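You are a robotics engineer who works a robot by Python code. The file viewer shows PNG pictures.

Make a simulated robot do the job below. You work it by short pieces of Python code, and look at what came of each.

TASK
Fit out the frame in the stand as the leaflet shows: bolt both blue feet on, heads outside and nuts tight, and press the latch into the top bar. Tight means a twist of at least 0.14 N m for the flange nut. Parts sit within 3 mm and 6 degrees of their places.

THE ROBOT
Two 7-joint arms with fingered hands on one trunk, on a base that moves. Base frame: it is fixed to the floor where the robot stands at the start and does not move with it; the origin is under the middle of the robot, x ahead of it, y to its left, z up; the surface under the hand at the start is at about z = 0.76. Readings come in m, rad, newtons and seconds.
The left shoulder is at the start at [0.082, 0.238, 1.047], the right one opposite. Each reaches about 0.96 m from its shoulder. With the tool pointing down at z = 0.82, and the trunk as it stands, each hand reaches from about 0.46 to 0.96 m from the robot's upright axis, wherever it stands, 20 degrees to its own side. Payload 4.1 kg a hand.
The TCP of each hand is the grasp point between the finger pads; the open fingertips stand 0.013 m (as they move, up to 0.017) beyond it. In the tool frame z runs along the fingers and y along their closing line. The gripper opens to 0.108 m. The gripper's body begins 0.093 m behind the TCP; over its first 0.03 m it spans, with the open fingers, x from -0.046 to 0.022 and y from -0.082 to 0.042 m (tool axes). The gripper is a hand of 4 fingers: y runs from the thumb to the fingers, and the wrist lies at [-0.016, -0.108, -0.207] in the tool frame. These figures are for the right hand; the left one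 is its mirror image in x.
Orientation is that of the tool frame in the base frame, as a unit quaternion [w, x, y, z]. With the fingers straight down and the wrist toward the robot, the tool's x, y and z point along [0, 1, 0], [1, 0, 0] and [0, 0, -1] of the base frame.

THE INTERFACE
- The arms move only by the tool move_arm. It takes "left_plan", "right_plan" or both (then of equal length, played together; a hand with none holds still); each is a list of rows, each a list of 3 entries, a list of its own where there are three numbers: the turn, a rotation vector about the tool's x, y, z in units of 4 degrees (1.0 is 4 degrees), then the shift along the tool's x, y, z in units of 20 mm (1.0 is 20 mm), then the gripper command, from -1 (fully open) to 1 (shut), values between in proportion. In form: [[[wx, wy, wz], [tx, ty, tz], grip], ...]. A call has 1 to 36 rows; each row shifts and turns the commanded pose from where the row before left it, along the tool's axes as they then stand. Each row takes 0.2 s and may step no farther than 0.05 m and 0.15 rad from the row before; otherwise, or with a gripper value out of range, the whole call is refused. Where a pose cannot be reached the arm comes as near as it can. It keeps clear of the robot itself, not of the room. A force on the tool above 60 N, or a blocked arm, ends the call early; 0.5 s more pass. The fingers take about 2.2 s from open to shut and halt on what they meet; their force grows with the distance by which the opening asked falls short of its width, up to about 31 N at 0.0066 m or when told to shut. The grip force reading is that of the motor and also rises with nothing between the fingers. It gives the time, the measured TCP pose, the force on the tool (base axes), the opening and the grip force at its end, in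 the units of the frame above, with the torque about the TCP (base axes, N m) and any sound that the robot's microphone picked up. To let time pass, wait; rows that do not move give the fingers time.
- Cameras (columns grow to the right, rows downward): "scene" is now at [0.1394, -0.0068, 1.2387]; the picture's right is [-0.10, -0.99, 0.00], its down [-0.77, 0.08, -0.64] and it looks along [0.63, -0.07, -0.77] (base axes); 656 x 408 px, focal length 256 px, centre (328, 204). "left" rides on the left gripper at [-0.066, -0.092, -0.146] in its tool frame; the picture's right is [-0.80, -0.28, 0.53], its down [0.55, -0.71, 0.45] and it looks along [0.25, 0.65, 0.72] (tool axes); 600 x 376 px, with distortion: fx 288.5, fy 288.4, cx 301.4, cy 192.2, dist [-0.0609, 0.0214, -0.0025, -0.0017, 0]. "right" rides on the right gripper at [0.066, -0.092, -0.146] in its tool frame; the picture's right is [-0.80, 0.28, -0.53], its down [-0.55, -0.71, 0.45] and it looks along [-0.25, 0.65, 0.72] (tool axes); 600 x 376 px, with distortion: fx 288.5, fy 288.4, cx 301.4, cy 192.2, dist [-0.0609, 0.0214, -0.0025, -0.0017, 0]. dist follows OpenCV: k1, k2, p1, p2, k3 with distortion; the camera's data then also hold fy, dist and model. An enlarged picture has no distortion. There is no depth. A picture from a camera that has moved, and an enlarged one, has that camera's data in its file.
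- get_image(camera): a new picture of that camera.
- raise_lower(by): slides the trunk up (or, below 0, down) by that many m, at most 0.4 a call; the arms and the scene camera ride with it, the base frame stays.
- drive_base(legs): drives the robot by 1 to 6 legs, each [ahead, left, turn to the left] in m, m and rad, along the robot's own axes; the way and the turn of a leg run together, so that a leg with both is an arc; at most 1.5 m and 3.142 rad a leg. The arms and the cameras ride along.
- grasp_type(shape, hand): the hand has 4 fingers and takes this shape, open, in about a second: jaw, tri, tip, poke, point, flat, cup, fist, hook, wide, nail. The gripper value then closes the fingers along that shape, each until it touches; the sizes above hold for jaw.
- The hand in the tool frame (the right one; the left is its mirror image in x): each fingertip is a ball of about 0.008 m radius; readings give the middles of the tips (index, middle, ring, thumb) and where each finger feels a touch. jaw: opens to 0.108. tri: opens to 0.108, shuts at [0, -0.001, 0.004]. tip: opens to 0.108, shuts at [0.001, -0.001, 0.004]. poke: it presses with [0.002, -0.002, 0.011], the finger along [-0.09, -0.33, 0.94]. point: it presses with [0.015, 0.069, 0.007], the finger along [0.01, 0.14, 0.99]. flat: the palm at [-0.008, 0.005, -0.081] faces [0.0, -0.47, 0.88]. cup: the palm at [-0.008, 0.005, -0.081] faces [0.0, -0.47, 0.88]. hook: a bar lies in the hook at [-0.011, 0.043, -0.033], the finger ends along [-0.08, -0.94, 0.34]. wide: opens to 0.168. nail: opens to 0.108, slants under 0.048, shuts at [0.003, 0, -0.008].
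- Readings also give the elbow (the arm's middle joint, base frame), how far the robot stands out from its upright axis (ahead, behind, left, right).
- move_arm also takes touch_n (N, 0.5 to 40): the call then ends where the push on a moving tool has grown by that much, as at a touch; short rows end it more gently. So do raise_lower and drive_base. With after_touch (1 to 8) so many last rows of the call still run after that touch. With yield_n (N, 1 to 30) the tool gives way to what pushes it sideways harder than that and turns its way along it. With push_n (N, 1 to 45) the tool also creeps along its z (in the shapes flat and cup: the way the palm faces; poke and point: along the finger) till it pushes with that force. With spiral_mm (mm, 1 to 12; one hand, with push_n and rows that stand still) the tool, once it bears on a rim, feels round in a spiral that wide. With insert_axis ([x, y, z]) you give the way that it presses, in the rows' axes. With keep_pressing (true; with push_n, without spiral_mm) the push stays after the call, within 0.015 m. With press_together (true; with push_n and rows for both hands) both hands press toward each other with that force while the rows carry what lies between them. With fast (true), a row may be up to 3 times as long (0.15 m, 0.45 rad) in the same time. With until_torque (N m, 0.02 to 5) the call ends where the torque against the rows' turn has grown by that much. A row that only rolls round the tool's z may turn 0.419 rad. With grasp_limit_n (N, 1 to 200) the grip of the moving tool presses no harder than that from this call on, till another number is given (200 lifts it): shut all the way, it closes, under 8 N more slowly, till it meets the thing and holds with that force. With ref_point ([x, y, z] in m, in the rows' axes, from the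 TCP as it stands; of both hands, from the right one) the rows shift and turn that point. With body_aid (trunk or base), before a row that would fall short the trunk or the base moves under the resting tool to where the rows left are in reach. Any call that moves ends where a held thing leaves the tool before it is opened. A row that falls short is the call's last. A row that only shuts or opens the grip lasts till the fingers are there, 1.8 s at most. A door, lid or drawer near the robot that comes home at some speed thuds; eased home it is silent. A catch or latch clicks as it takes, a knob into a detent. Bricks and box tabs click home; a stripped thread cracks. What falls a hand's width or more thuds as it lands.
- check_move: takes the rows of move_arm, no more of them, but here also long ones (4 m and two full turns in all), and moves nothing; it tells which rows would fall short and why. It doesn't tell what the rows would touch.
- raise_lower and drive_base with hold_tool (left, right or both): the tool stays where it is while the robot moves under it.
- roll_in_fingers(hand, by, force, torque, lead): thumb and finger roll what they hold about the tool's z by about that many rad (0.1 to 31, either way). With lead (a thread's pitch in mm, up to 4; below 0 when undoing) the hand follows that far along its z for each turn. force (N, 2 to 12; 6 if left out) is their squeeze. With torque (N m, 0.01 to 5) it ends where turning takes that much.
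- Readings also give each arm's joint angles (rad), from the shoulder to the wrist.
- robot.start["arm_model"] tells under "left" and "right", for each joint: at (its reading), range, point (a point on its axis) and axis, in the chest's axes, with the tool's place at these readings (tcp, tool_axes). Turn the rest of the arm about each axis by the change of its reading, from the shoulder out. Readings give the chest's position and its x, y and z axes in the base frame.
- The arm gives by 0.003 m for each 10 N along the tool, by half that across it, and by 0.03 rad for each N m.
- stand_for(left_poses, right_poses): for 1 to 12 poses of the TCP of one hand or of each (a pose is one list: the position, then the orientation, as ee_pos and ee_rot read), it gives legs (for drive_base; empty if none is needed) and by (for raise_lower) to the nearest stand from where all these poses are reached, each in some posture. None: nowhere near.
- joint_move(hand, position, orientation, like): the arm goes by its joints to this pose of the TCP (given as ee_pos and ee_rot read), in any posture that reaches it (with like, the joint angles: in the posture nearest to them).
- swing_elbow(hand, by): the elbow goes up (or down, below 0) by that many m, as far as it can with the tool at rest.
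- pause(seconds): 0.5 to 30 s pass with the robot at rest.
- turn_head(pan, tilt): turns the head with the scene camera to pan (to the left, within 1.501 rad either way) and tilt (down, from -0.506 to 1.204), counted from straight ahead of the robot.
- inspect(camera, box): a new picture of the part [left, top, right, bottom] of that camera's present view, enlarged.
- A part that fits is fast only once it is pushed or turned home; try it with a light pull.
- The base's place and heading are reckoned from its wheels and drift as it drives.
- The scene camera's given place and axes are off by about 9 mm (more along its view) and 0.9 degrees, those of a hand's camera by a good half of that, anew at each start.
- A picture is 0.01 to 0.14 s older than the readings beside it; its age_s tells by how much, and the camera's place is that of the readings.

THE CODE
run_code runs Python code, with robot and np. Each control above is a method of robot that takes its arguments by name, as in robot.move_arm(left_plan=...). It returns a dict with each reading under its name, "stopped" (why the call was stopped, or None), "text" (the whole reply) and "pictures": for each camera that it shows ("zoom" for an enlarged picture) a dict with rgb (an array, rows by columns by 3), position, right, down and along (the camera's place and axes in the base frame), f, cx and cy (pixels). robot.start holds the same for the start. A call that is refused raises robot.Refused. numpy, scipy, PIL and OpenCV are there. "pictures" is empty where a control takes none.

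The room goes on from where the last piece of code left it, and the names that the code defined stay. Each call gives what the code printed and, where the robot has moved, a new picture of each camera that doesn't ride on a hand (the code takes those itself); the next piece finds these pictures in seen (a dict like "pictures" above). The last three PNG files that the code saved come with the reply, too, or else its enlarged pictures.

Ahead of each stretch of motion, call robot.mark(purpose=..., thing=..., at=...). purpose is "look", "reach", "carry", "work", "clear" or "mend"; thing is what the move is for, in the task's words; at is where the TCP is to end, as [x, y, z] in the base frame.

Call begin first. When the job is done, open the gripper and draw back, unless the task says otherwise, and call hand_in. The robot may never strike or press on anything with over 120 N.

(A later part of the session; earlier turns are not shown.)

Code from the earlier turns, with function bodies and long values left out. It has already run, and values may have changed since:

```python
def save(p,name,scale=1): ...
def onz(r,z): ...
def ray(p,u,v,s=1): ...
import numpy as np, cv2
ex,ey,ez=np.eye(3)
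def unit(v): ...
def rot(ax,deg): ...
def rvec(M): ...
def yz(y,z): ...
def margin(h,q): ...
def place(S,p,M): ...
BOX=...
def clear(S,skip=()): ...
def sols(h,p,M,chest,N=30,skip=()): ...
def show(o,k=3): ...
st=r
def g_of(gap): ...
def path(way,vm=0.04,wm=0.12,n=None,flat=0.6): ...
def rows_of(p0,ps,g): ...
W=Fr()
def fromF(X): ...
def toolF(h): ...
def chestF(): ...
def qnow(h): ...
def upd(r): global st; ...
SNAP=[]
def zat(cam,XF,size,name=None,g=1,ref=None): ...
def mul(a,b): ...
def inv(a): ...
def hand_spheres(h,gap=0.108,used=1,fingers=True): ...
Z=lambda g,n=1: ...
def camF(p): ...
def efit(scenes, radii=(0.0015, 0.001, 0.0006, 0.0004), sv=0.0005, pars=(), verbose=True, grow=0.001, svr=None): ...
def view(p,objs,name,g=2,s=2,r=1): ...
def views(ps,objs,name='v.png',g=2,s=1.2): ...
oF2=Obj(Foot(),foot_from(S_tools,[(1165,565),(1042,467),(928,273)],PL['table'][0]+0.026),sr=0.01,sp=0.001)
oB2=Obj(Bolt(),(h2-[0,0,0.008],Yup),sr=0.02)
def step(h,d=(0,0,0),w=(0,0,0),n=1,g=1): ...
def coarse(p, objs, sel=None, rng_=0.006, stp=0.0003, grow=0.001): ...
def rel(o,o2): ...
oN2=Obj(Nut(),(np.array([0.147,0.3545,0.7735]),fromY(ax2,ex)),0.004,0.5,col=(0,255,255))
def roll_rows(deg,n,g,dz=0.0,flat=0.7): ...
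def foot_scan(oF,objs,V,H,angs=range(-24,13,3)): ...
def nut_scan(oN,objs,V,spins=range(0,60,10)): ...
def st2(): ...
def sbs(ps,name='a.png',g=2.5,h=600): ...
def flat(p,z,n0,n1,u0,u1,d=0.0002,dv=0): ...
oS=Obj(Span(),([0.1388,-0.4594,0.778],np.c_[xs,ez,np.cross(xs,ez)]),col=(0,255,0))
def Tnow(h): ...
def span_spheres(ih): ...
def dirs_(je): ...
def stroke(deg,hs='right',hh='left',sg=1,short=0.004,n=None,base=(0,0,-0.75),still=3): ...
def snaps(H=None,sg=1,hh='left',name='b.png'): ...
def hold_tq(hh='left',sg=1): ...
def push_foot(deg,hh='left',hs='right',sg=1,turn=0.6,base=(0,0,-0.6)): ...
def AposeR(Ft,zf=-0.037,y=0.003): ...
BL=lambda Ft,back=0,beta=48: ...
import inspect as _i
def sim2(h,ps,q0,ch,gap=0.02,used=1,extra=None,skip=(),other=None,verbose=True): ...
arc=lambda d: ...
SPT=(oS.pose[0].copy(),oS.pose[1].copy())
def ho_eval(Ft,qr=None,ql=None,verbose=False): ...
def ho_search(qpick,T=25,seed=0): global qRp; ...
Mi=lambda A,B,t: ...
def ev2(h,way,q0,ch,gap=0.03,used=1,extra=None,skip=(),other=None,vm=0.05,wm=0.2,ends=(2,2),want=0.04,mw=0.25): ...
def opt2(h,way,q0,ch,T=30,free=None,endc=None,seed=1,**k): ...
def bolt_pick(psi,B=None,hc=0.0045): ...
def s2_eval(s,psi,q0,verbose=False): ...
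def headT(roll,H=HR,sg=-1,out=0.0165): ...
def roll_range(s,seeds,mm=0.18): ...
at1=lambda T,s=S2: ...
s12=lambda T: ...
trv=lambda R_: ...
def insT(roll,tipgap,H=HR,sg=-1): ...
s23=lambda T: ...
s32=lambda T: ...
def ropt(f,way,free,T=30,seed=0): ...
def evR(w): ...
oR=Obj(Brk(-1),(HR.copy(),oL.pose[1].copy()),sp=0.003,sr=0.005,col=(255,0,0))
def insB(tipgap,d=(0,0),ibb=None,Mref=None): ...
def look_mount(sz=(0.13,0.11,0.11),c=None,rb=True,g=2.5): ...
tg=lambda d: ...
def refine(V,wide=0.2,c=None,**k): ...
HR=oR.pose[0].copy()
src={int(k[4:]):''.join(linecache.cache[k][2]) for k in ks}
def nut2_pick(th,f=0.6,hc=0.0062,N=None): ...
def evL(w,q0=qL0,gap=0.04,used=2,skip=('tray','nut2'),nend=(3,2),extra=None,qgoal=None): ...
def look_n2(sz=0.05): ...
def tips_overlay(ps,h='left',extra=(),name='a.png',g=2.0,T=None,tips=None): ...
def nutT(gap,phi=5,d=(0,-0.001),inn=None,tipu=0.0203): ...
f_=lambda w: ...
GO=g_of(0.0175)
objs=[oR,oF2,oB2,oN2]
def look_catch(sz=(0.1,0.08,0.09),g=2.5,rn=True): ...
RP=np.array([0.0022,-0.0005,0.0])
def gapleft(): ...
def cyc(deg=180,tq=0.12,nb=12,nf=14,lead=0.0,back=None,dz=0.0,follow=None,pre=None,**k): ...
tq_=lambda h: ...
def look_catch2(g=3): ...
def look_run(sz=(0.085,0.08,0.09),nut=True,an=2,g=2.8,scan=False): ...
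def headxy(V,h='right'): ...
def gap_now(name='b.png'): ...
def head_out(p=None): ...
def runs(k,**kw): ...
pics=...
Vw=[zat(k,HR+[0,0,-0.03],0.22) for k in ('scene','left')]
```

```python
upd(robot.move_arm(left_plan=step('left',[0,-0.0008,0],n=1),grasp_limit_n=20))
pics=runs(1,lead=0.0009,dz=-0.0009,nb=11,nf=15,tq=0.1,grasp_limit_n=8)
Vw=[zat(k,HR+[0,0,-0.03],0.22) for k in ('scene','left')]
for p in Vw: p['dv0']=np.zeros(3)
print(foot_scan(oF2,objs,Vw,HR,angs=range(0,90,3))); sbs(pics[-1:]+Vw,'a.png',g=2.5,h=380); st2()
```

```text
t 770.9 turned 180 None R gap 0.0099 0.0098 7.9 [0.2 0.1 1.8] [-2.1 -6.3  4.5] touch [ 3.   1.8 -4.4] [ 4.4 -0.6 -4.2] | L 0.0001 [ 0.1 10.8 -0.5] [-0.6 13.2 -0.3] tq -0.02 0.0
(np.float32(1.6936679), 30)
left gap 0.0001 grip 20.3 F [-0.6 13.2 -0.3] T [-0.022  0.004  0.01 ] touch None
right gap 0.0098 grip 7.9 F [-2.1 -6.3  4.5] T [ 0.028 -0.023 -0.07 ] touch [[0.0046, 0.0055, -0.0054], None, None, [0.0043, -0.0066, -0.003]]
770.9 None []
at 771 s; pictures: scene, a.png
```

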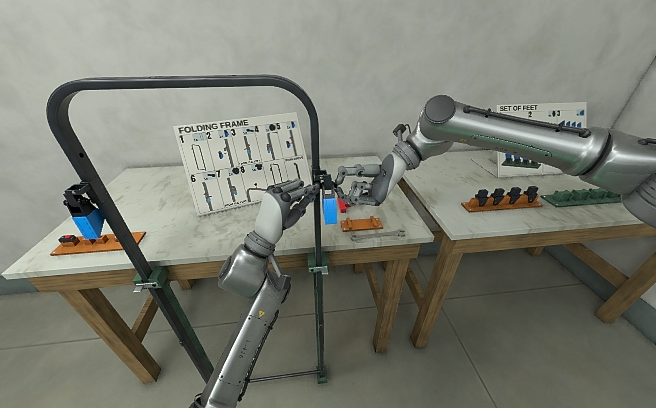

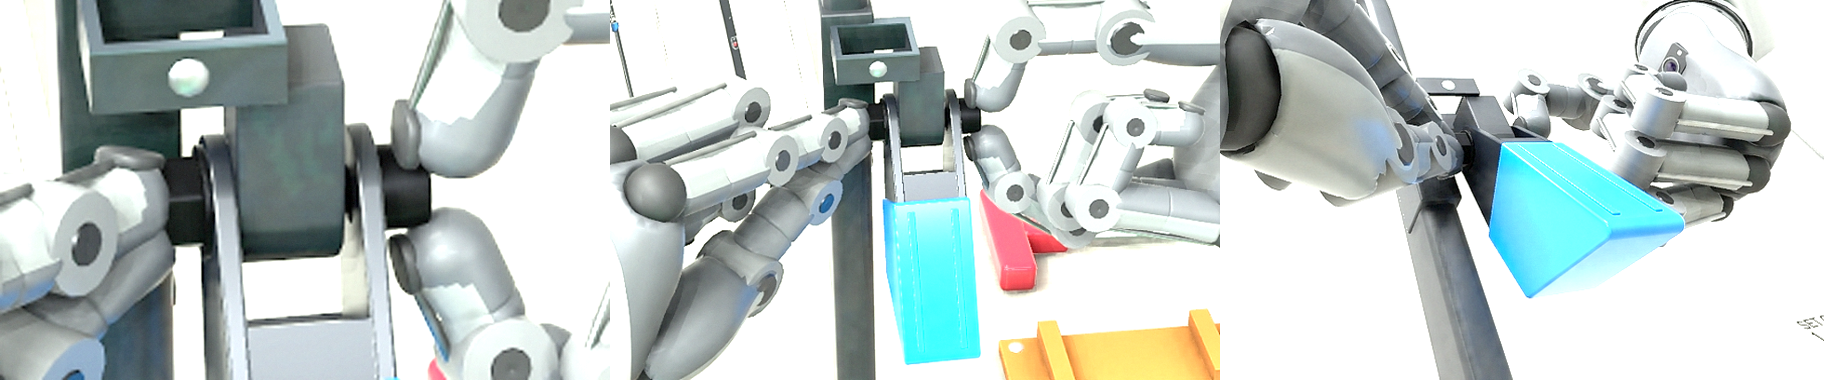

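```python
ok=cyc(deg=55,back=55,nb=4,nf=7,lead=0.0006,dz=-0.0006,tq=0.12,pre=Z(GO,1)+step('right',[-0.0003,0,0.0008],g=GO),grasp_limit_n=10)
upd(robot.move_arm(right_plan=Z(1,3))); st2()
Vw=[zat(k,HR+[-0.02,0,-0.02],0.24) for k in ('scene','left')]
for p in Vw: p['dv0']=np.zeros(3)
print(foot_scan(oF2,objs,Vw,HR,angs=range(20,100,3))); sbs([zat('scene',HR+[0,-0.004,0],0.07)]+Vw,'a.png',g=2.5,h=380)
```

```text
t 776.4 turned 55 None R gap 0.0085 0.0075 10.1 [-0.4 -1.1  1.1] [ 1.5 -4.5  0.9] touch [ 2.2 -0.9 -6. ] [ 1.8  0.1 -5.4] | L 0.0001 [-0.3  9.8 -0.6] [-0.3 11.1 -0.7] tq -0.01 0.01
left gap 0.0001 grip 19.1 F [ 0.1 10.8 -0.3] T [ 0.025 -0.013  0.02 ] touch None
right gap 0.0073 grip 9.6 F [ 0.5 -2.1  0.9] T [0.048 0.015 0.   ] touch [[0.0021, 0.0057, -0.0056], None, None, [0.0023, -0.006, -0.006]]
777.5 None []
(np.float32(1.81259), 26)
at 777 s; pictures: scene, a.png
```

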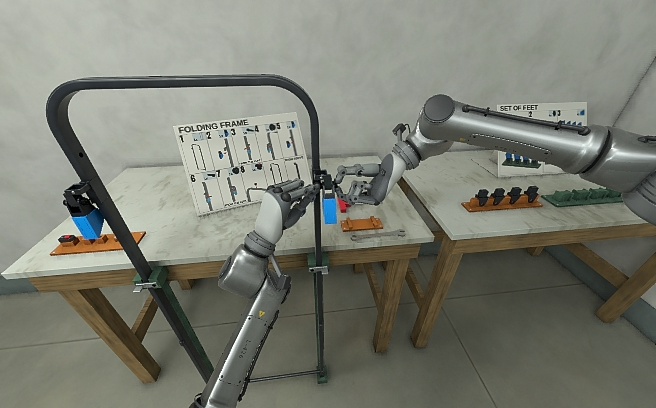

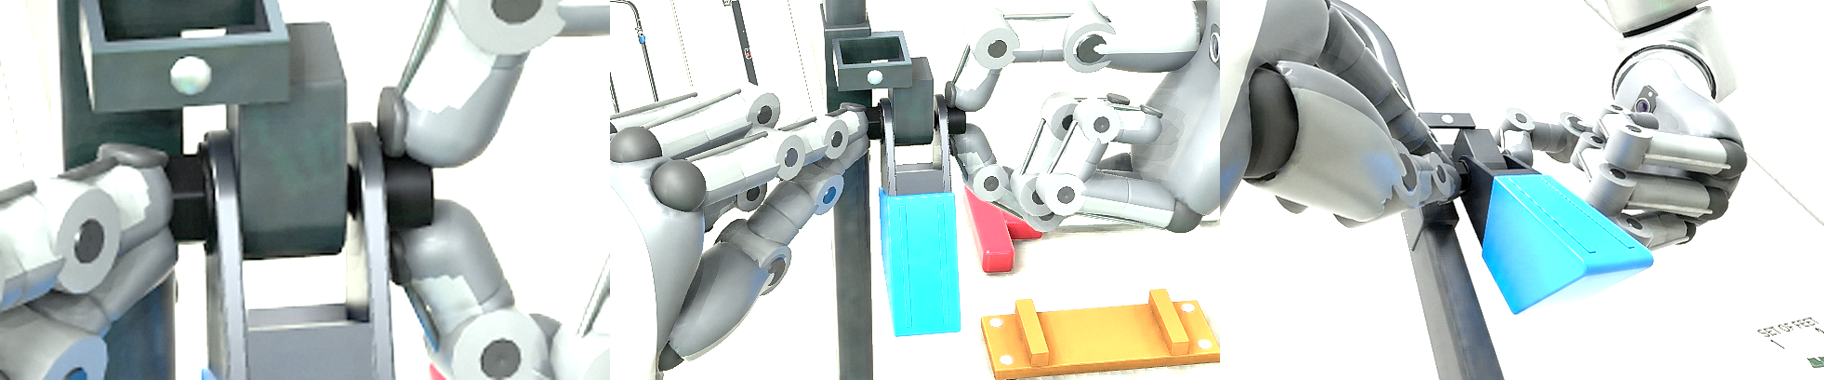

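```python
ok=cyc(deg=180,back=180,nb=11,nf=16,lead=0.0006,dz=-0.0006,tq=0.075,grasp_limit_n=10)
def after():
    st2(); Vw=[zat(k,HR+[-0.02,0,-0.02],0.24) for k in ('scene','left')]
    for p in Vw: p['dv0']=np.zeros(3)
    print(foot_scan(oF2,objs,Vw,HR,angs=range(0,130,3))); sbs([zat('scene',HR+[0,-0.004,0],0.07)]+Vw,'a.png',g=2.5,h=380)
after()
```

```text
t 785.7 turned 127 stopped in row 12 (right hand): the torque grew by the amount asked; the commanded pose is now the measured one R gap 0.0108 0.0064 9.9 [ 2.1 -0.4  0.4] [-0.7 -5.1  3.8] touch [ 2.2  0.9 -4.1] [ 1.9 -0.7 -1.8] | L 0.0001 [ 0.1  9.2 -0.4] [-1.4  7.   1.2] tq -0.01 -0.01
left gap 0.0001 grip 20.5 F [-1.4  7.   1.2] T [ 0.025 -0.013 -0.03 ] touch None
right gap 0.0064 grip 9.9 F [-0.7 -5.1  3.8] T [-0.101 -0.01   0.01 ] touch [[0.0015, 0.0053, -0.0024], None, None, [0.0023, -0.0068, -0.0013]]
785.7 stopped in row 12 (right hand): the torque grew by the amount asked; the commanded pose is now the measured one []
(np.float32(1.8315344), 18)
at 786 s; pictures: scene, a.png
```

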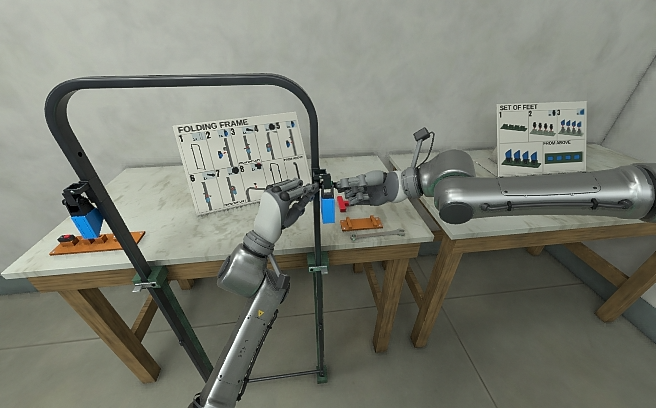

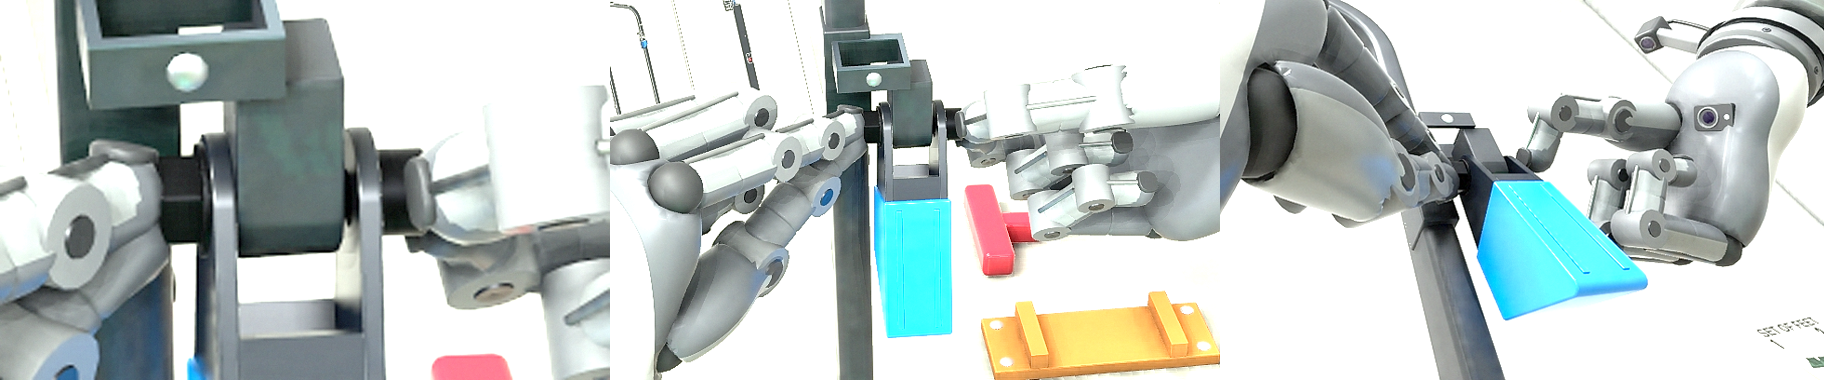

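```python
upd(robot.move_arm(right_plan=Z(GO,1)+roll_rows(-127,8,GO,0.0005),ref_point=RP.tolist())); st2(); cyc.last=0
oB2.pose=(oR.pose[0]+[0.0,-0.0135,-0.001],oB2.pose[1]); V=look_run(nut=False,scan=True)
print('stand-off %.2f'%((oF2.pose[0][1]-oB2.pose[0][1])*1000-12.35))
```

```text
left gap 0.0001 grip 20.4 F [ 0.1  4.5 -0.6] T [ 0.022 -0.004  0.02 ] touch None
right gap 0.0184 grip 0.0 F [-0.4 -0.5 -1.4] T [-0.006  0.019 -0.01 ] touch [None, None, None, [0.0057, -0.0133, 0.0]]
789.1 None []
foot (array([-0.51, -0.89, -1.85]), array([ 0.18, 13.43,  0.04])) head [ -0.4 -13.2  -1. ] nut [-0.9 11.6  0. ] axis [ 0.3 -0.6] gap 0.11
head top in right [ 1.2 -0.2 -7.8] nut top in left [-6.2  1.3 12.7] dv [[-0.1, -0.1, -0.0], [-0.7, -1.0, 0.2], [2.5, 1.1, -1.2]]
stand-off -0.10
at 789 s; pictures: scene, a.png
```

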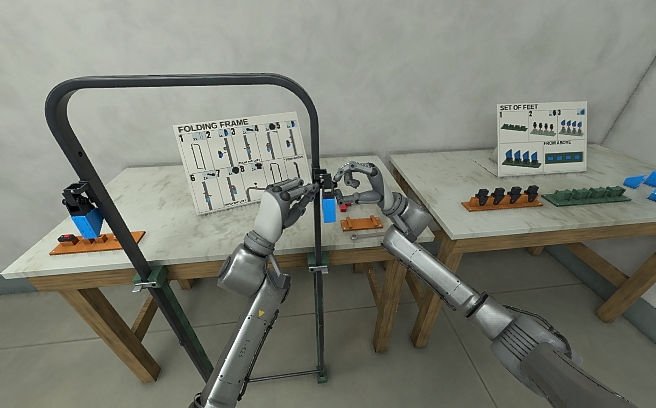

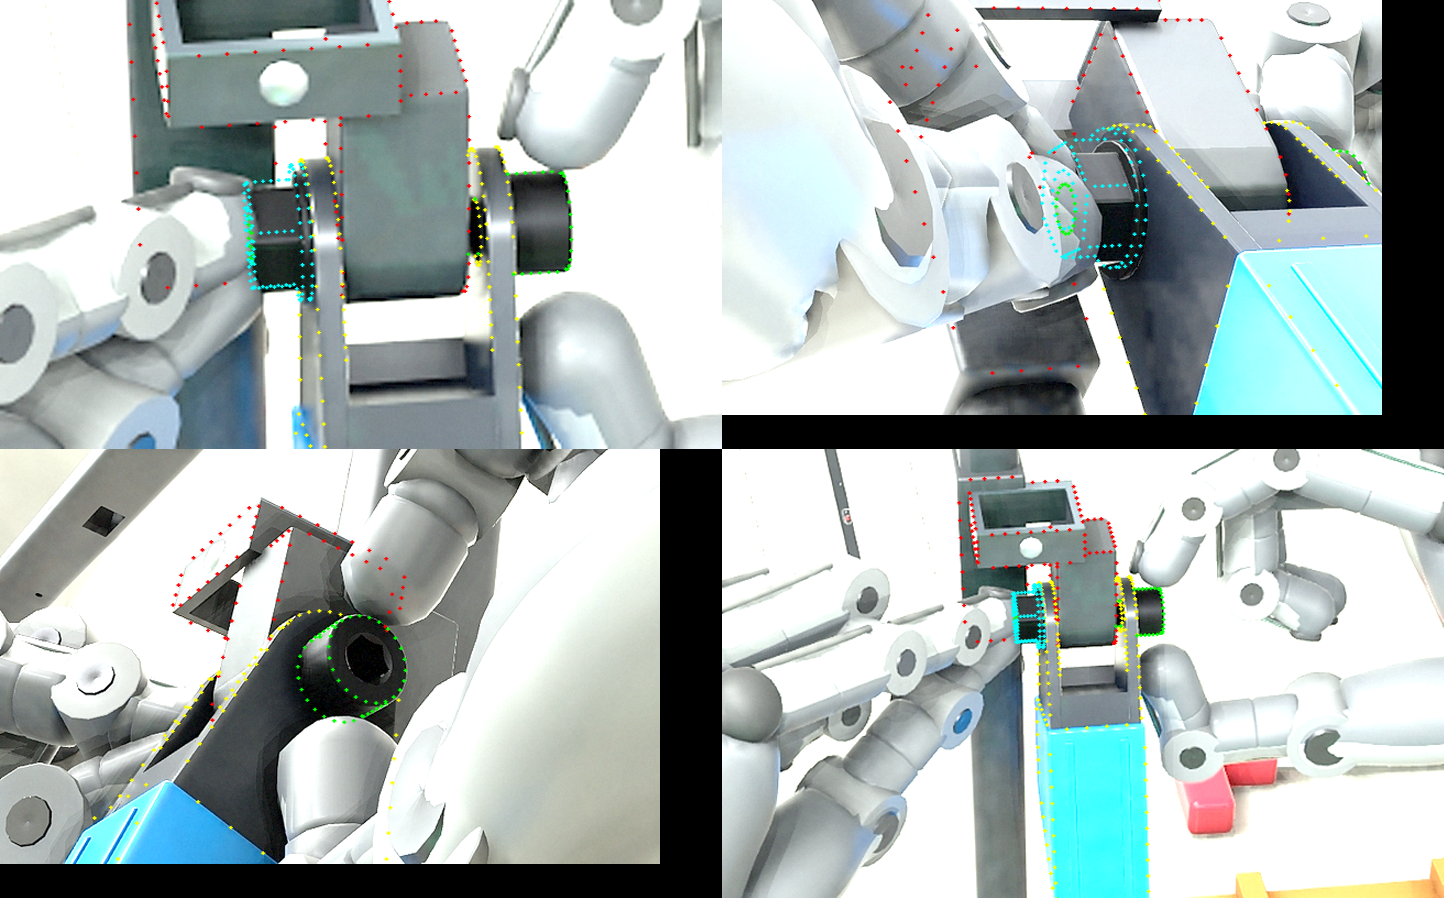

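```python
upd(robot.move_arm(left_plan=step('left',[0,-0.0018,0],n=2),right_plan=step('right',[0,-0.0007,0.0011],n=2,g=GO)))
upd(robot.move_arm(right_plan=Z(1,1),grasp_limit_n=9)); st2()
M0=toolF('right')[1]; log=[]
for k in range(2):
    upd(robot.move_arm(right_plan=roll_rows(90,8,1,0.0003),ref_point=RP.tolist(),until_torque=0.12)); st2()
    pic=zat('scene',HR+[0,-0.004,-0.01],0.1); log.append(pic)
    if st['stopped']: break
cyc.last=(np.degrees(rvec(M0.T@toolF('right')[1])[2])+20)%360-20; print(cyc.last)
after(); sbs(log,'b.png',g=2.5,h=380)
```

```text
left gap 0.0001 grip 19.4 F [-0.5 16.1  0.2] T [ 0.126 -0.003  0.05 ] touch None
right gap 0.0076 grip 9.1 F [-0.2 -1.5  0.7] T [-0.048 -0.015 -0.01 ] touch [[0.0024, 0.0064, -0.0048], None, None, [0.0025, -0.0062, -0.0058]]
791.6 None []
left gap 0.0001 grip 19.8 F [-4.5 16.   0.2] T [0.083 0.036 0.02 ] touch [None, None, None, [-0.0044, -0.0035, 0.0091]]
right gap 0.0068 grip 6.9 F [-1.3 -2.1 -0.5] T [ 0.04 -0.03  0.07] touch [[0.0046, 0.0046, -0.0052], None, None, [0.0048, -0.0067, -0.004]]
794.1 None []
left gap 0.0001 grip 19.3 F [-2.3 16.5 -0.2] T [0.096 0.029 0.06 ] touch None
right gap 0.0074 grip 4.7 F [-2.4 -5.9  2.2] T [-0.029 -0.009 -0.02 ] touch [[0.0026, 0.005, -0.0058], None, None, [0.0031, -0.0061, -0.0051]]
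797.6 None []
179.99035857059775
left gap 0.0001 grip 19.3 F [-2.3 16.5 -0.2] T [0.096 0.029 0.06 ] touch None
right gap 0.0074 grip 4.7 F [-2.4 -5.9  2.2] T [-0.029 -0.009 -0.02 ] touch [[0.0026, 0.005, -0.0058], None, None, [0.0031, -0.0061, -0.0051]]
797.6 None []
(np.float32(1.8059143), 63)
at 804 s; pictures: scene, a.png, b.png
```

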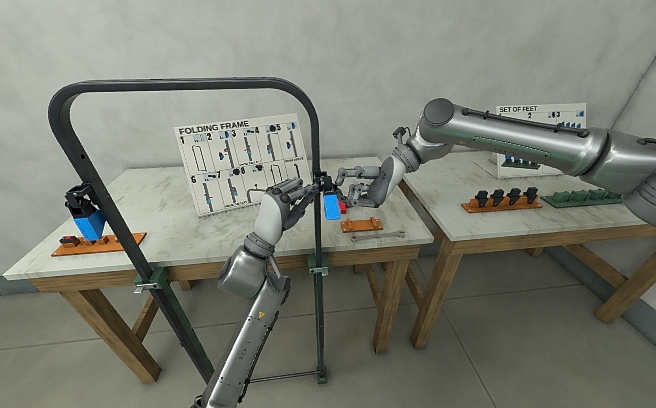

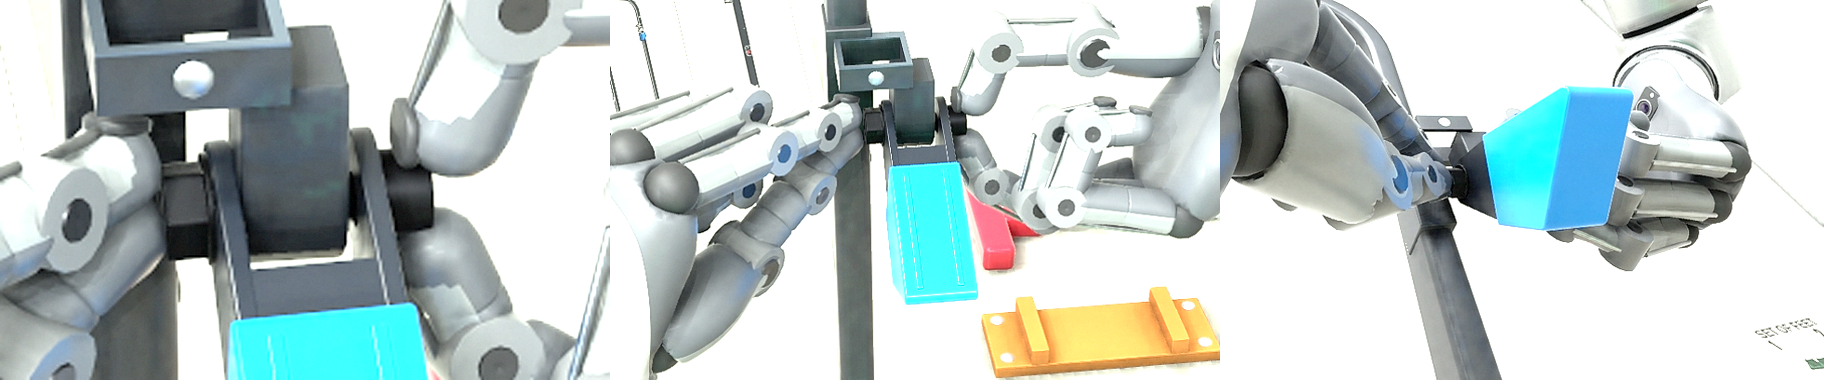

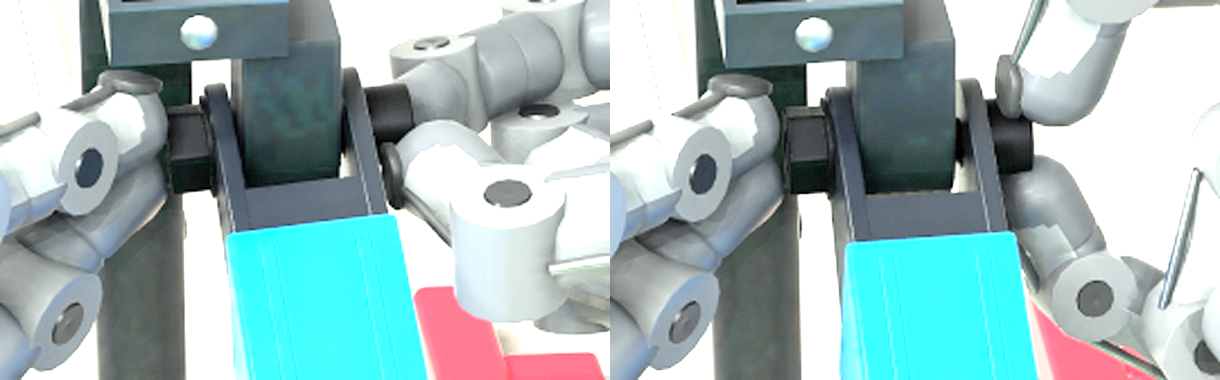

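```python
ch=chestF(); qR0=qnow('right'); TR0=Tnow('right')
oS.pose=SPT; ps_=zat('scene',np.array([0.085,-0.43,0.76]),0.25); ps_['sv']=0.001; ps_['dv0'],sc=coarse(ps_,[oS],[oS],rng_=0.005); print(ps_['dv0'],sc)
fl=flat(ps_,0.7585,0.02,0.2,-0.58,-0.30,d=0.00025); print(type(fl),getattr(fl,'shape',None))
view(ps_,[oS],'a.png',g=1.4,s=2)
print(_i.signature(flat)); 
for i in src:
    k=src[i].find('def flat(')
    if k>=0: print(src[i][k:k+700])
```

```text
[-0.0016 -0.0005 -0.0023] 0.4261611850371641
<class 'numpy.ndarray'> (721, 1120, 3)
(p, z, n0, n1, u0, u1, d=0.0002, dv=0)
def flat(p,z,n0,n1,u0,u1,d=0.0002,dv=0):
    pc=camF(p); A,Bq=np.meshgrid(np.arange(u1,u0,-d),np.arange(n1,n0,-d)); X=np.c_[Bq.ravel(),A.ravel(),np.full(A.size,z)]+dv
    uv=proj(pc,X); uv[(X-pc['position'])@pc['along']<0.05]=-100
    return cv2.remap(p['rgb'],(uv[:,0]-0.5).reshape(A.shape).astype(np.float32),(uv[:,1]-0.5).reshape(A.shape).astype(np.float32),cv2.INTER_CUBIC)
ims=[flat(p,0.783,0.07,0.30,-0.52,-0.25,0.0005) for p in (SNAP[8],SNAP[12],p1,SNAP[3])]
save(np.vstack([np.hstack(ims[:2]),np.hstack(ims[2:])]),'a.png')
at 807 s; pictures: a.png
```

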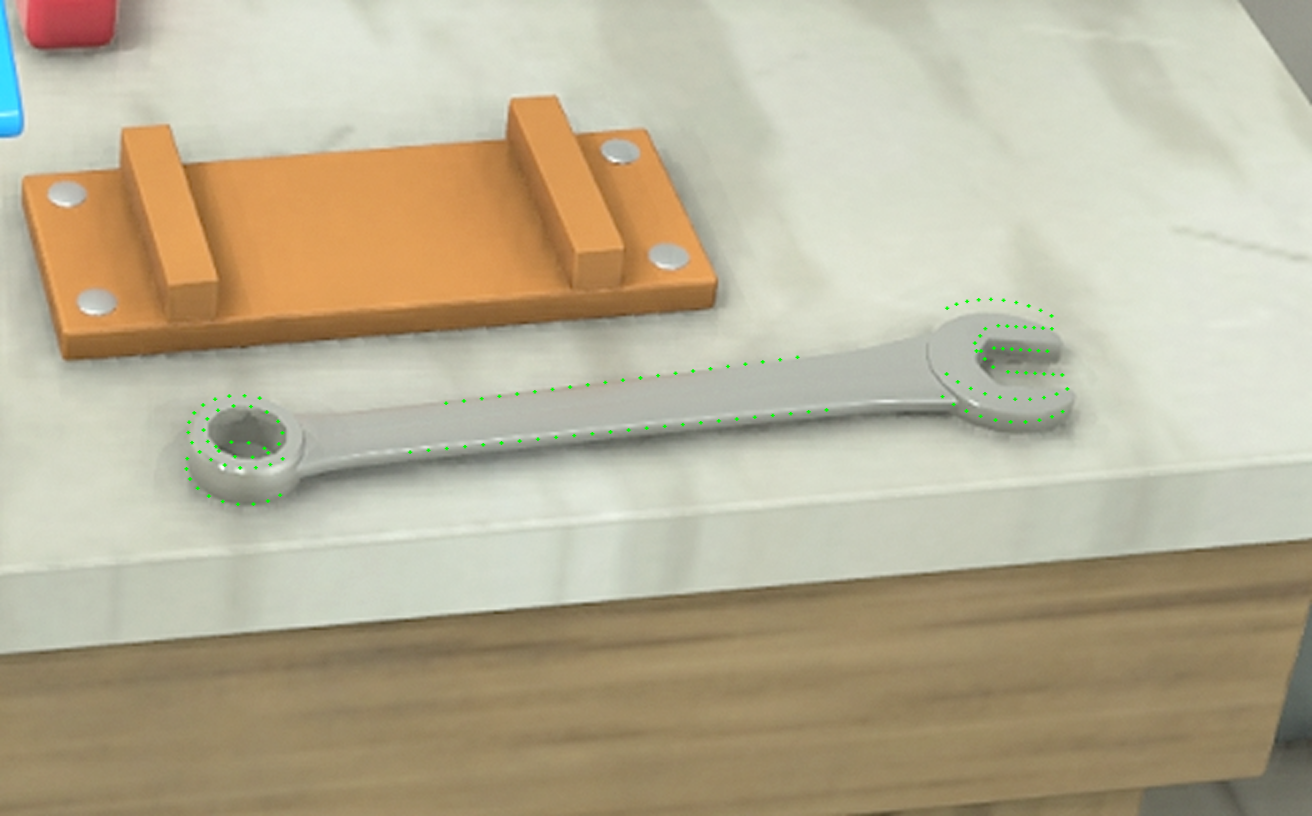

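```python
pc=camF(ps_); zt=0.7585; G=lambda u,v,z:onz(ray(pc,u/2,v/2),z)
E0,E1=G(0,572,zt),G(1312,460,zt); print('edge',E0.round(4),E1.round(4))
print('plate',G(717,305,zt).round(4),G(63,359,zt).round(4),G(645,129,0.7645).round(4),G(24,177,0.7645).round(4),'bars',G(167,284,0.7765).round(4),G(122,129,0.7765).round(4),G(623,249,0.7765).round(4),G(555,96,0.7765).round(4))
rg=G(246,431,zt+0.009); x=unit((G(1020,357,zt+0.0056)-rg)*[1,1,0]); print('ring',rg,x)
x=unit(x+[0,0,-0.011]); y=unit(-ez+x*x[2]); oS.pose=(rg+[0,0,-0.0045]+x*0.151,np.c_[x,y,np.cross(x,y)]); oS.sp=0.0007; oS.sr=0.01; ps_.pop('dv0'); ps_.pop('dv',None); ps_['sv']=0.0003
efit([([ps_],[oS])],grow=-0.002,radii=(0.001,0.0006,0.0004)); view(ps_,[oS],'a.png',g=1.4,s=2); SPT=(oS.pose[0].copy(),oS.pose[1].copy()); print(SPT)
nE=(E0[0]+E1[0])/2
def nailT(SP,lev=0.072,h=0.0):
    x=unit(SP[1][:,0]*[1,1,0]); M=yz(np.cross(-ez,-x),-ez); P=SP[0]-SP[1][:,0]*lev; P=np.r_[P[:2],zt+h]; return (P-M@np.array([0.0024,-0.0005,0.0005]),M)
psi=50; xe=np.array([np.sin(np.radians(psi)),-np.cos(np.radians(psi)),0]); SPE=(np.array([nE+0.096*xe[0],-0.488,zt+0.0028]),np.c_[xe,-ez,np.cross(xe,-ez)])
def flatT(SP,lev=0.125,back=0.0):
    x,y,z=SP[1].T; M=np.c_[-x,-y,z]; return (SP[0]-x*lev-M@np.array([-0.0003,-0.001,0.0035+back]),M)
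TA1=nailT(SPT); TA2=nailT(SPE); TF=flatT(SPE); print(TA1[0],TA1[1].round(2),TA2[0],TF[0],TF[1].round(2))
BOX['table']=([0.052,-0.587,0.70],[0.68,0.587,0.7585]); BOX['table2']=([-0.02,-1.9,0.0],[0.7,-0.63,0.765]); BOX['tlegs']=([0.085,-0.56,0],[0.68,0.56,0.73]); BOX['rest']=([0.108,-0.447,0.75],[0.172,-0.323,0.7765])
for T in (TA1,TA2,TF): show(sols('right',*T,ch,N=20,skip=('rest',)),2); print(clear(place(hand_spheres('right',0.022,1 if T is not TF else 2),*T),()))
```

```text
edge [ 0.0584 -0.2984  0.7585] [ 0.0579 -0.548   0.7585]
plate [ 0.1157 -0.4507  0.7585] [ 0.1155 -0.3199  0.7585] [ 0.1654 -0.4501  0.7645] [ 0.1653 -0.3204  0.7645] bars [ 0.114  -0.3393  0.7765] [ 0.1632 -0.3397  0.7765] [ 0.1136 -0.429   0.7765] [ 0.1633 -0.4292  0.7765]
ring [ 0.0807 -0.3482  0.7675] [ 0.0414 -0.9991 -0.    ]
Span pos [ 0.0861 -0.4993  0.7609] d [-0.8  -0.21 -0.46] rot [ 0.05 -0.03 -0.35] +- [0.18 0.31 0.2 ] n [138]
views [[-0.15, -0.04, -0.09]] {}
(array([ 0.0861, -0.4993,  0.7609]), array([[ 0.0353,  0.0001,  0.9994],
       [-0.9993,  0.0119,  0.0353],
       [-0.0119, -0.9999,  0.0005]]))
[ 0.0842 -0.4297  0.759 ] [[-0.04  1.   -0.  ]
 [ 1.    0.04 -0.  ]
 [ 0.    0.   -1.  ]] [ 0.0787 -0.4429  0.759 ] [ 0.0334 -0.4101  0.7623] [[-0.77  0.    0.64]
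 [ 0.64  0.    0.77]
 [-0.    1.   -0.  ]]
   [ 0.9   0.93 -0.98  1.82  0.71 -1.22  1.05] m 0.69 (0.105, 'footR') body 0.35 elbow [-0.28 -0.68  0.94]
   [ 1.68  0.99 -2.    1.49 -1.87  0.58 -2.05] m 0.57 (0.127, 'table') body 0.32 elbow [-0.23 -0.63  1.16]
(-0.011, 'table')
   [ 1.37  1.12 -1.59  1.67  1.72 -0.56 -0.14] m 0.84 (0.122, 'table') body 0.36 elbow [-0.26 -0.69  1.09]
   [ 1.09  1.08 -1.17  1.67  1.52 -0.8  -0.12] m 0.85 (0.122, 'table') body 0.36 elbow [-0.28 -0.7   1.02]
(-0.011, 'table')
   [ 0.31  0.11  0.5   1.38  2.17 -1.29 -1.64] m 0.51 (0.04, 'table2') body 0.12 elbow [-0.41 -0.47  0.7 ]
   [ 0.3   0.12  0.48  1.37  2.19 -1.27 -1.64] m 0.52 (0.04, 'table2') body 0.13 elbow [-0.41 -0.48  0.7 ]
(0.007, 'table')
at 807 s; pictures: a.png
```

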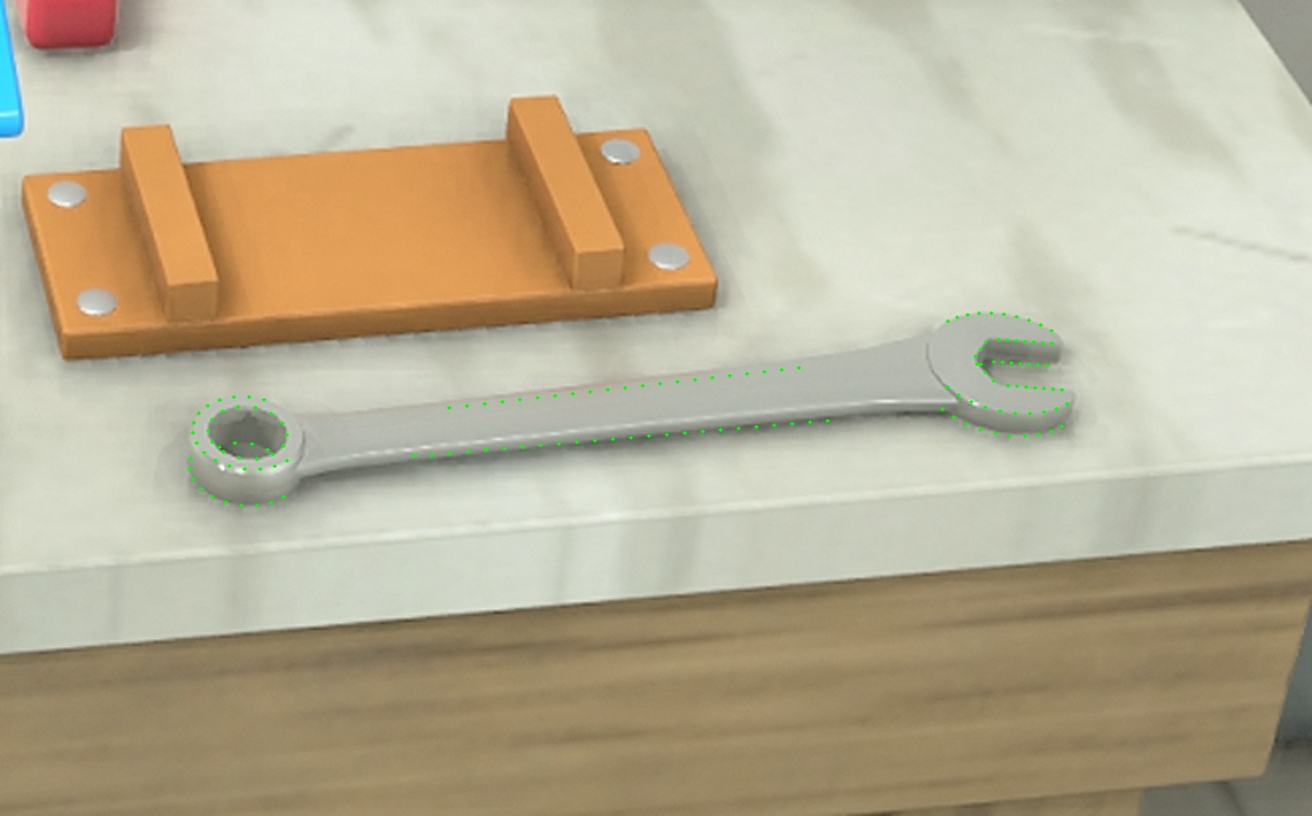

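```python
pw=SNAP[18]; pcw=camF(pw); k=1/(0.66)
Gw=lambda u,v,z:onz(ray(pcw,u*k,v*k),z); print(pw['rgb'].shape)
pz=zat('scene',np.array([0.05,-0.66,0.76]),0.5); save(pz,'b.png',2); pcz=camF(pz)
BOX['table']=([0.056,-0.587,0.72],[0.68,0.587,0.7585])
ihF=mul(inv(TF),SPE); spS=span_spheres(ihF)
def spanR(el,short=0.003,C=None):
    x=np.array([np.cos(np.radians(el)),0,-np.sin(np.radians(el))]); y=-ey; z=np.cross(x,y); d=x*np.cos(np.radians(15))-z*np.sin(np.radians(15))
    C=HR+[0,0.0165,-0.0012] if C is None else C; return (C-d*short,np.c_[x,y,z])
up=lambda T,h:(T[0]+[0,0,h],T[1])
w1=[TR0,(TR0[0]+[0,-0.035,0],TR0[1]),(np.array([0.05,-0.38,0.90]),Mi(TR0[1],TA1[1],0.6)),up(TA1,0.04),TA1]
R1=sim2('right',path(w1),qR0,ch,0.025,1,skip=('rest',)); R2=sim2('right',path([TA1,TA2]),R1[-1]['q'],ch,0.02,1,skip=('rest',))
TFb=flatT(SPE,back=0.035); w3=[TA2,up(TA2,0.03),(TFb[0]+[0,0,0.03],Mi(TA2[1],TF[1],0.65)),TFb,TF]
R3=sim2('right',path(w3),R2[-1]['q'],ch,0.025,2,skip=('rest',)); print([round(float(r['m']),2) for r in R3],[round(float(r['ca'][0]),3) for r in R3])
for el in (20,0,-20):
    T=mul(spanR(el),inv(ihF)); print(el,T[0].round(3)); show(sols('right',*T,ch,N=20),3)
```

```text
(1222, 1965, 3)
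right n 29 err 0.0001 margin 0.38 arm (0.108, 'footR', 20) hand (-0.011, 'table', 28) obj (9.0, '', 0) body 0.354 mutual 9.000 maxdq 0.11 q end [ 1.24  1.07 -1.5   1.84  0.77 -0.95  1.32]
right n 9 err 0.0002 margin 0.67 arm (0.122, 'table', 7) hand (-0.011, 'table', 0) obj (9.0, '', 0) body 0.358 mutual 9.000 maxdq 0.26 q end [ 1.38  1.12 -1.6   1.67  1.72 -0.55 -0.14]
right n 21 err 0.0002 margin 0.33 arm (0.035, 'table2', 20) hand (-0.002, 'table', 0) obj (9.0, '', 0) body 0.173 mutual 9.000 maxdq 0.41 q end [ 0.27  0.31  0.21  1.32  2.51 -1.13 -1.82]
[0.84, 0.83, 0.82, 0.8, 0.76, 0.7, 0.64, 0.59, 0.56, 0.56, 0.59, 0.63, 0.59, 0.51, 0.44, 0.39, 0.35, 0.33, 0.33, 0.35, 0.36] [0.131, 0.149, 0.152, 0.151, 0.149, 0.145, 0.142, 0.131, 0.114, 0.096, 0.08, 0.066, 0.053, 0.044, 0.043, 0.042, 0.042, 0.042, 0.043, 0.039, 0.035]
20 [-0.12  -0.24   1.041]
   [ 1.77  1.   -1.54  1.56 -0.54  1.23  2.41] m 0.59 (0.054, 'legR') body 0.31 elbow [-0.23 -0.62  1.2 ]
   [ 1.64  0.97 -1.33  1.53 -0.68  1.31  2.52] m 0.49 (0.054, 'legR') body 0.32 elbow [-0.22 -0.62  1.16]
   [ 1.96  1.01 -1.84  1.6  -0.34  1.14  2.24] m 0.72 (0.054, 'legR') body 0.28 elbow [-0.25 -0.6   1.25]
0 [-0.128 -0.24   0.997]
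   [ 2.08  1.1  -1.99  1.88 -0.5   0.73  2.15] m 0.57 (0.102, 'legR') body 0.28 elbow [-0.29 -0.62  1.28]
   [ 1.7   1.1  -1.42  1.82 -0.9   0.98  2.49] m 0.51 (0.102, 'legR') body 0.31 elbow [-0.25 -0.65  1.19]
   [ 1.66  1.09 -1.37  1.81 -0.93  1.    2.52] m 0.49 (0.102, 'legR') body 0.31 elbow [-0.25 -0.65  1.18]
-20 [-0.121 -0.24   0.953]
   [ 1.97  1.15 -1.83  2.05 -1.15  0.5   2.54] m 0.46 (0.136, 'brR') body 0.27 elbow [-0.28 -0.65  1.25]
   [ 2.07  1.13 -1.99  2.06 -1.03  0.41  2.44] m 0.46 (0.136, 'brR') body 0.27 elbow [-0.29 -0.64  1.28]
   [ 2.09  1.13 -2.01  2.06 -1.01  0.39  2.42] m 0.45 (0.136, 'brR') body 0.27 elbow [-0.29 -0.63  1.28]
at 810 s; pictures: b.png
```

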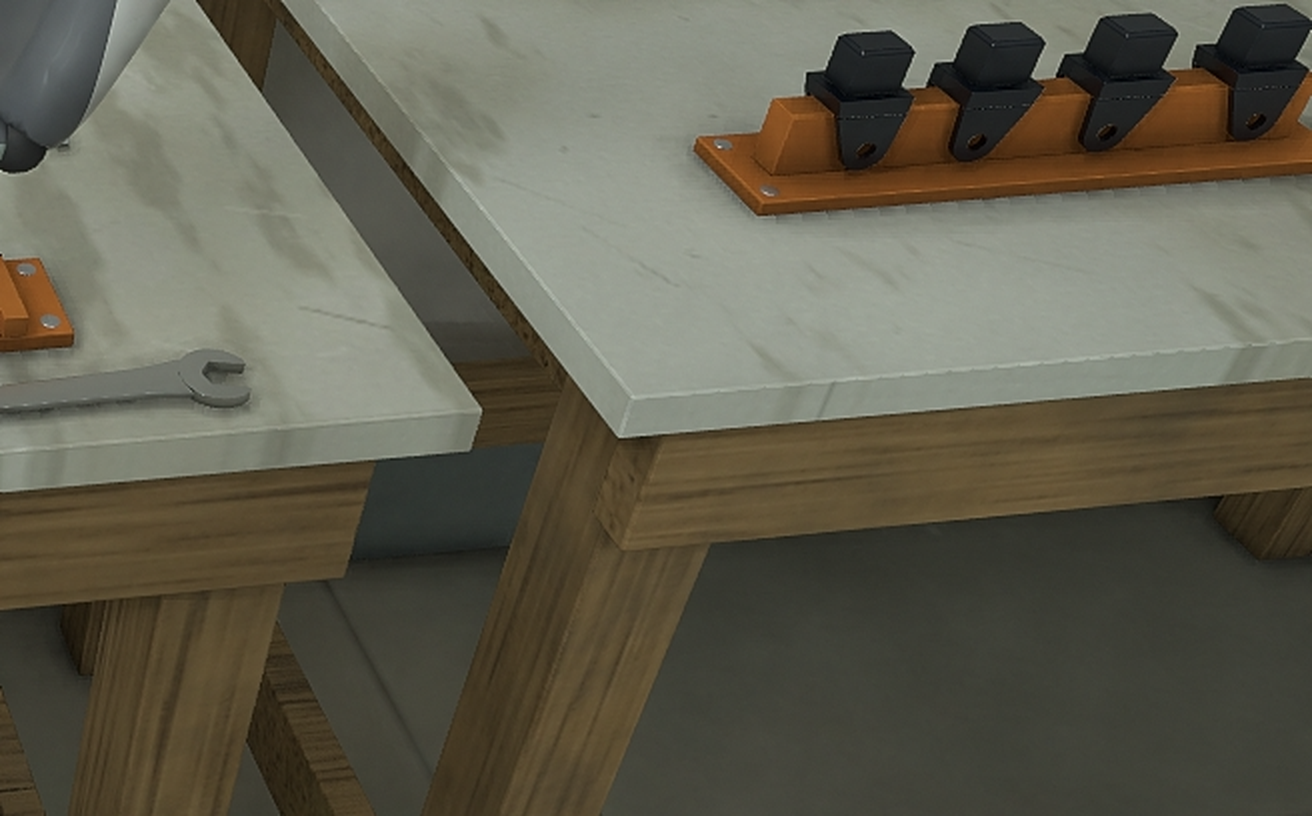

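```python
print(onz(ray(pcz,632/2,400/2),0.7585),onz(ray(pcz,481/2,409/2),0.7585))
BOX['table2']=([0.05,-1.9,0.0],[0.7,-0.635,0.765])
Tt=lambda el,short=0.003:mul(spanR(el,short),inv(ihF))
q=R3[-1]['q']
w4=[TF,up(TF,0.025),(np.array([-0.10,-0.38,0.90]),Mi(TF[1],Tt(20)[1],0.5)),Tt(20,0.04),Tt(20)]
R4=sim2('right',path(w4),q,ch,0.005,2,spS,skip=('rest',)); print([round(float(r['m']),2) for r in R4],[round(float(r['co'][0]),3) for r in R4])
R5=sim2('right',[Tt(e) for e in range(20,-21,-5)],R4[-1]['q'],ch,0.005,2); print([r['q'].round(2).tolist() for r in R5[::4]])
def restT(lam,yaw=0,du=0.0,h=0.0):
    x=rot(ez,yaw)@(-ey); y=rot(ez,yaw)@np.array([-np.cos(np.radians(lam)),0,np.sin(np.radians(lam))]); z=np.cross(x,y); upv=z*np.sign(z[2])
    return (np.array([0.134,-0.459+du,0.7765+h])+upv*0.0065+y*0.002,np.c_[x,y,z])
TB_=mul(restT(35,du=-0.015),inv(ihF)); print(TB_[0],TB_[1].round(2))
w6=[Tt(-20),Tt(-20,0.04),(np.array([-0.10,-0.40,0.90]),Mi(Tt(-20)[1],TB_[1],0.5)),(TB_[0]+[-0.03,-0.02,0.06],Mi(Tt(-20)[1],TB_[1],0.9)),TB_]
R6=sim2('right',path(w6),R5[-1]['q'],ch,0.005,2,spS,skip=('rest',)); print([round(float(r['m']),2) for r in R6],[round(float(r['ch'][0]),3) for r in R6],[round(float(r['ca'][0]),3) for r in R6])
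```

```text
[ 0.0572 -0.6543  0.7585] [ 0.0594 -0.5941  0.7585]
right n 24 err 0.0001 margin 0.35 arm (0.054, 'legR', 23) hand (0.011, 'table', 0) obj (-0.016, 'brR', 23) body 0.174 mutual 9.000 maxdq 0.18 q end [ 1.45  0.9  -0.79  1.82  2.23 -1.44 -0.11]
[0.36, 0.35, 0.36, 0.36, 0.38, 0.4, 0.43, 0.45, 0.48, 0.45, 0.4, 0.37, 0.36, 0.35, 0.35, 0.38, 0.42, 0.47, 0.51, 0.54, 0.56, 0.6, 0.58, 0.57] [0.003, 0.017, 0.03, 0.044, 0.059, 0.072, 0.082, 0.092, 0.1, 0.108, 0.118, 0.114, 0.102, 0.084, 0.061, 0.036, 0.012, 0.001, 0.007, 0.01, 0.011, 0.0, -0.008, -0.016]
right n 9 err 0.0001 margin 0.09 arm (0.054, 'legR', 0) hand (0.047, 'legR', 0) obj (9.0, '', 0) body 0.222 mutual 9.000 maxdq 0.15 q end [ 1.28  1.04 -0.91  2.42  1.4  -1.1   0.  ]
[[1.45, 0.9, -0.79, 1.82, 2.23, -1.44, -0.11], [1.39, 1.0, -0.82, 2.16, 1.91, -1.23, -0.08], [1.28, 1.04, -0.91, 2.42, 1.4, -1.1, 0.0]]
[ 0.1389 -0.3487  0.7853] [[ 0.    0.82 -0.57]
 [ 1.    0.   -0.  ]
 [ 0.   -0.57 -0.82]]
right n 21 err 0.0012 margin 0.02 arm (0.037, 'brR', 17) hand (0.01, 'table', 20) obj (-0.005, 'footR', 0) body 0.203 mutual 9.000 maxdq 0.49 q end [ 1.29  0.34 -0.71  0.75  0.98 -1.69  0.5 ]
[0.07, 0.02, 0.02, 0.02, 0.02, 0.02, 0.02, 0.02, 0.02, 0.02, 0.02, 0.02, 0.02, 0.04, 0.07, 0.11, 0.15, 0.2, 0.25, 0.29, 0.31] [0.084, 0.101, 0.106, 0.103, 0.096, 0.087, 0.077, 0.075, 0.084, 0.09, 0.082, 0.071, 0.068, 0.069, 0.043, 0.028, 0.032, 0.049, 0.035, 0.018, 0.01] [0.14, 0.15, 0.15, 0.149, 0.149, 0.153, 0.157, 0.162, 0.165, 0.163, 0.152, 0.134, 0.115, 0.103, 0.071, 0.053, 0.039, 0.037, 0.041, 0.043, 0.042]
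at 810 s; pictures: none, as the robot has not moved
```

```python
TR0=Tnow('right'); qR0=qnow('right'); TAh=up(TA1,0.022)
w1=[TR0,(TR0[0]+[0,-0.035,0],TR0[1]),(np.array([0.05,-0.39,0.90]),Mi(TR0[1],TA1[1],0.62)),up(TA1,0.05),TAh]
p1_=path(w1,vm=0.035,wm=0.135); R1=sim2('right',p1_,qR0,ch,0.025,1,skip=('rest',)); print([round(float(r['ch'][0]),3) for r in R1]); n=len(p1_)
rowsR=Z(GO,1)+rows_of(TR0,p1_,g_of(0.024))
rowsL=Z(1,1)+Z(1,3)+step('left',[0,0.003,0],n=3)+step('left',[0,0.003,0],n=10)+step('left',[-0.004,0.012,-0.002],n=4); rowsL+=Z(1,len(rowsR)-len(rowsL)); print(len(rowsR),len(rowsL))
robot.mark(purpose='reach',thing='spanner',at=fromF(TA1[0]).tolist())
r=upd(robot.move_arm(right_plan=rowsR,left_plan=rowsL)); st2(); print(qnow('right'),[l for l in r['text'].split('\n') if 'sound' in l or 'heard' in l])
oF2.pose=(oR.pose[0]+[0,-0.0005,-0.002],rot(ey,2)); oB2.pose=(oR.pose[0]+[0,-0.0128,-0.0012],oB2.pose[1]); oN2.pose=(oR.pose[0]+[0,0.0118,-0.0012],np.eye(3))
def look_R(cams=('scene','left'),an=range(-20,60,3),name='a.png',nut=True,g=2.5):
    V=[zat(c,HR+[0,0.008,0],0.08) for c in cams]; Vw=[zat(c,HR+[0,0,-0.03],0.22) for c in cams]
    for p,q in zip(V,Vw): p['sv']=q['sv']=0.001 if p['cam']=='scene' else 0.002; p['dv0'],sc=coarse(p,objs,[oR],rng_=0.005); q['dv0']=p['dv0']
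    if an is not None: foot_scan(oF2,objs,Vw,HR,angs=an)
    if nut: nut_scan(oN2,objs,V)
    efit([(V+Vw,objs)],grow=-0.004,verbose=False); views(V+Vw,objs,name,g=g,s=1.1)
    print('foot',rel(oF2,oR),'head',((oB2.pose[0]-oR.pose[0])*1000).round(2),'nut',((oN2.pose[0]-oR.pose[0])*1000).round(2),'gap %.2f'%gapleft(),'corner elev',(np.degrees(np.arctan2(oN2.pose[1][2,0],oN2.pose[1][0,0]))%60).round(1)); return V,Vw
V,Vw=look_R()
```

```text
right n 30 err 0.0002 margin 0.38 arm (0.112, 'footR', 21) hand (-0.011, 'footR', 0) obj (9.0, '', 0) body 0.356 mutual 9.000 maxdq 0.11 q end [ 1.26  1.09 -1.48  1.86  0.82 -0.98  1.3 ]
[-0.011, -0.0, 0.014, 0.023, 0.032, 0.041, 0.048, 0.055, 0.061, 0.065, 0.07, 0.074, 0.077, 0.081, 0.085, 0.09, 0.095, 0.101, 0.09, 0.079, 0.071, 0.064, 0.06, 0.06, 0.06, 0.048, 0.038, 0.025, 0.016, 0.011]
31 31
left gap 0.0001 grip 20.0 F [ 0.6  0.6 -0.7] T [ 0.019  0.006 -0.02 ] touch None
right gap 0.0235 grip 0.0 F [ 0.7 -0.2 -1.3] T [-0.037  0.02  -0.01 ] touch None
820.4 None []
[ 1.274  1.103 -1.482  1.895  0.819 -0.986  1.318] []
foot (array([-0.43,  0.  , -2.91]), array([0.27, 4.82, 0.04])) head [ -0.07 -12.37  -1.32] nut [ 0.04 12.38 -1.42] gap 0.05 corner elev 39.8
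at 825 s; pictures: scene, a.png
```

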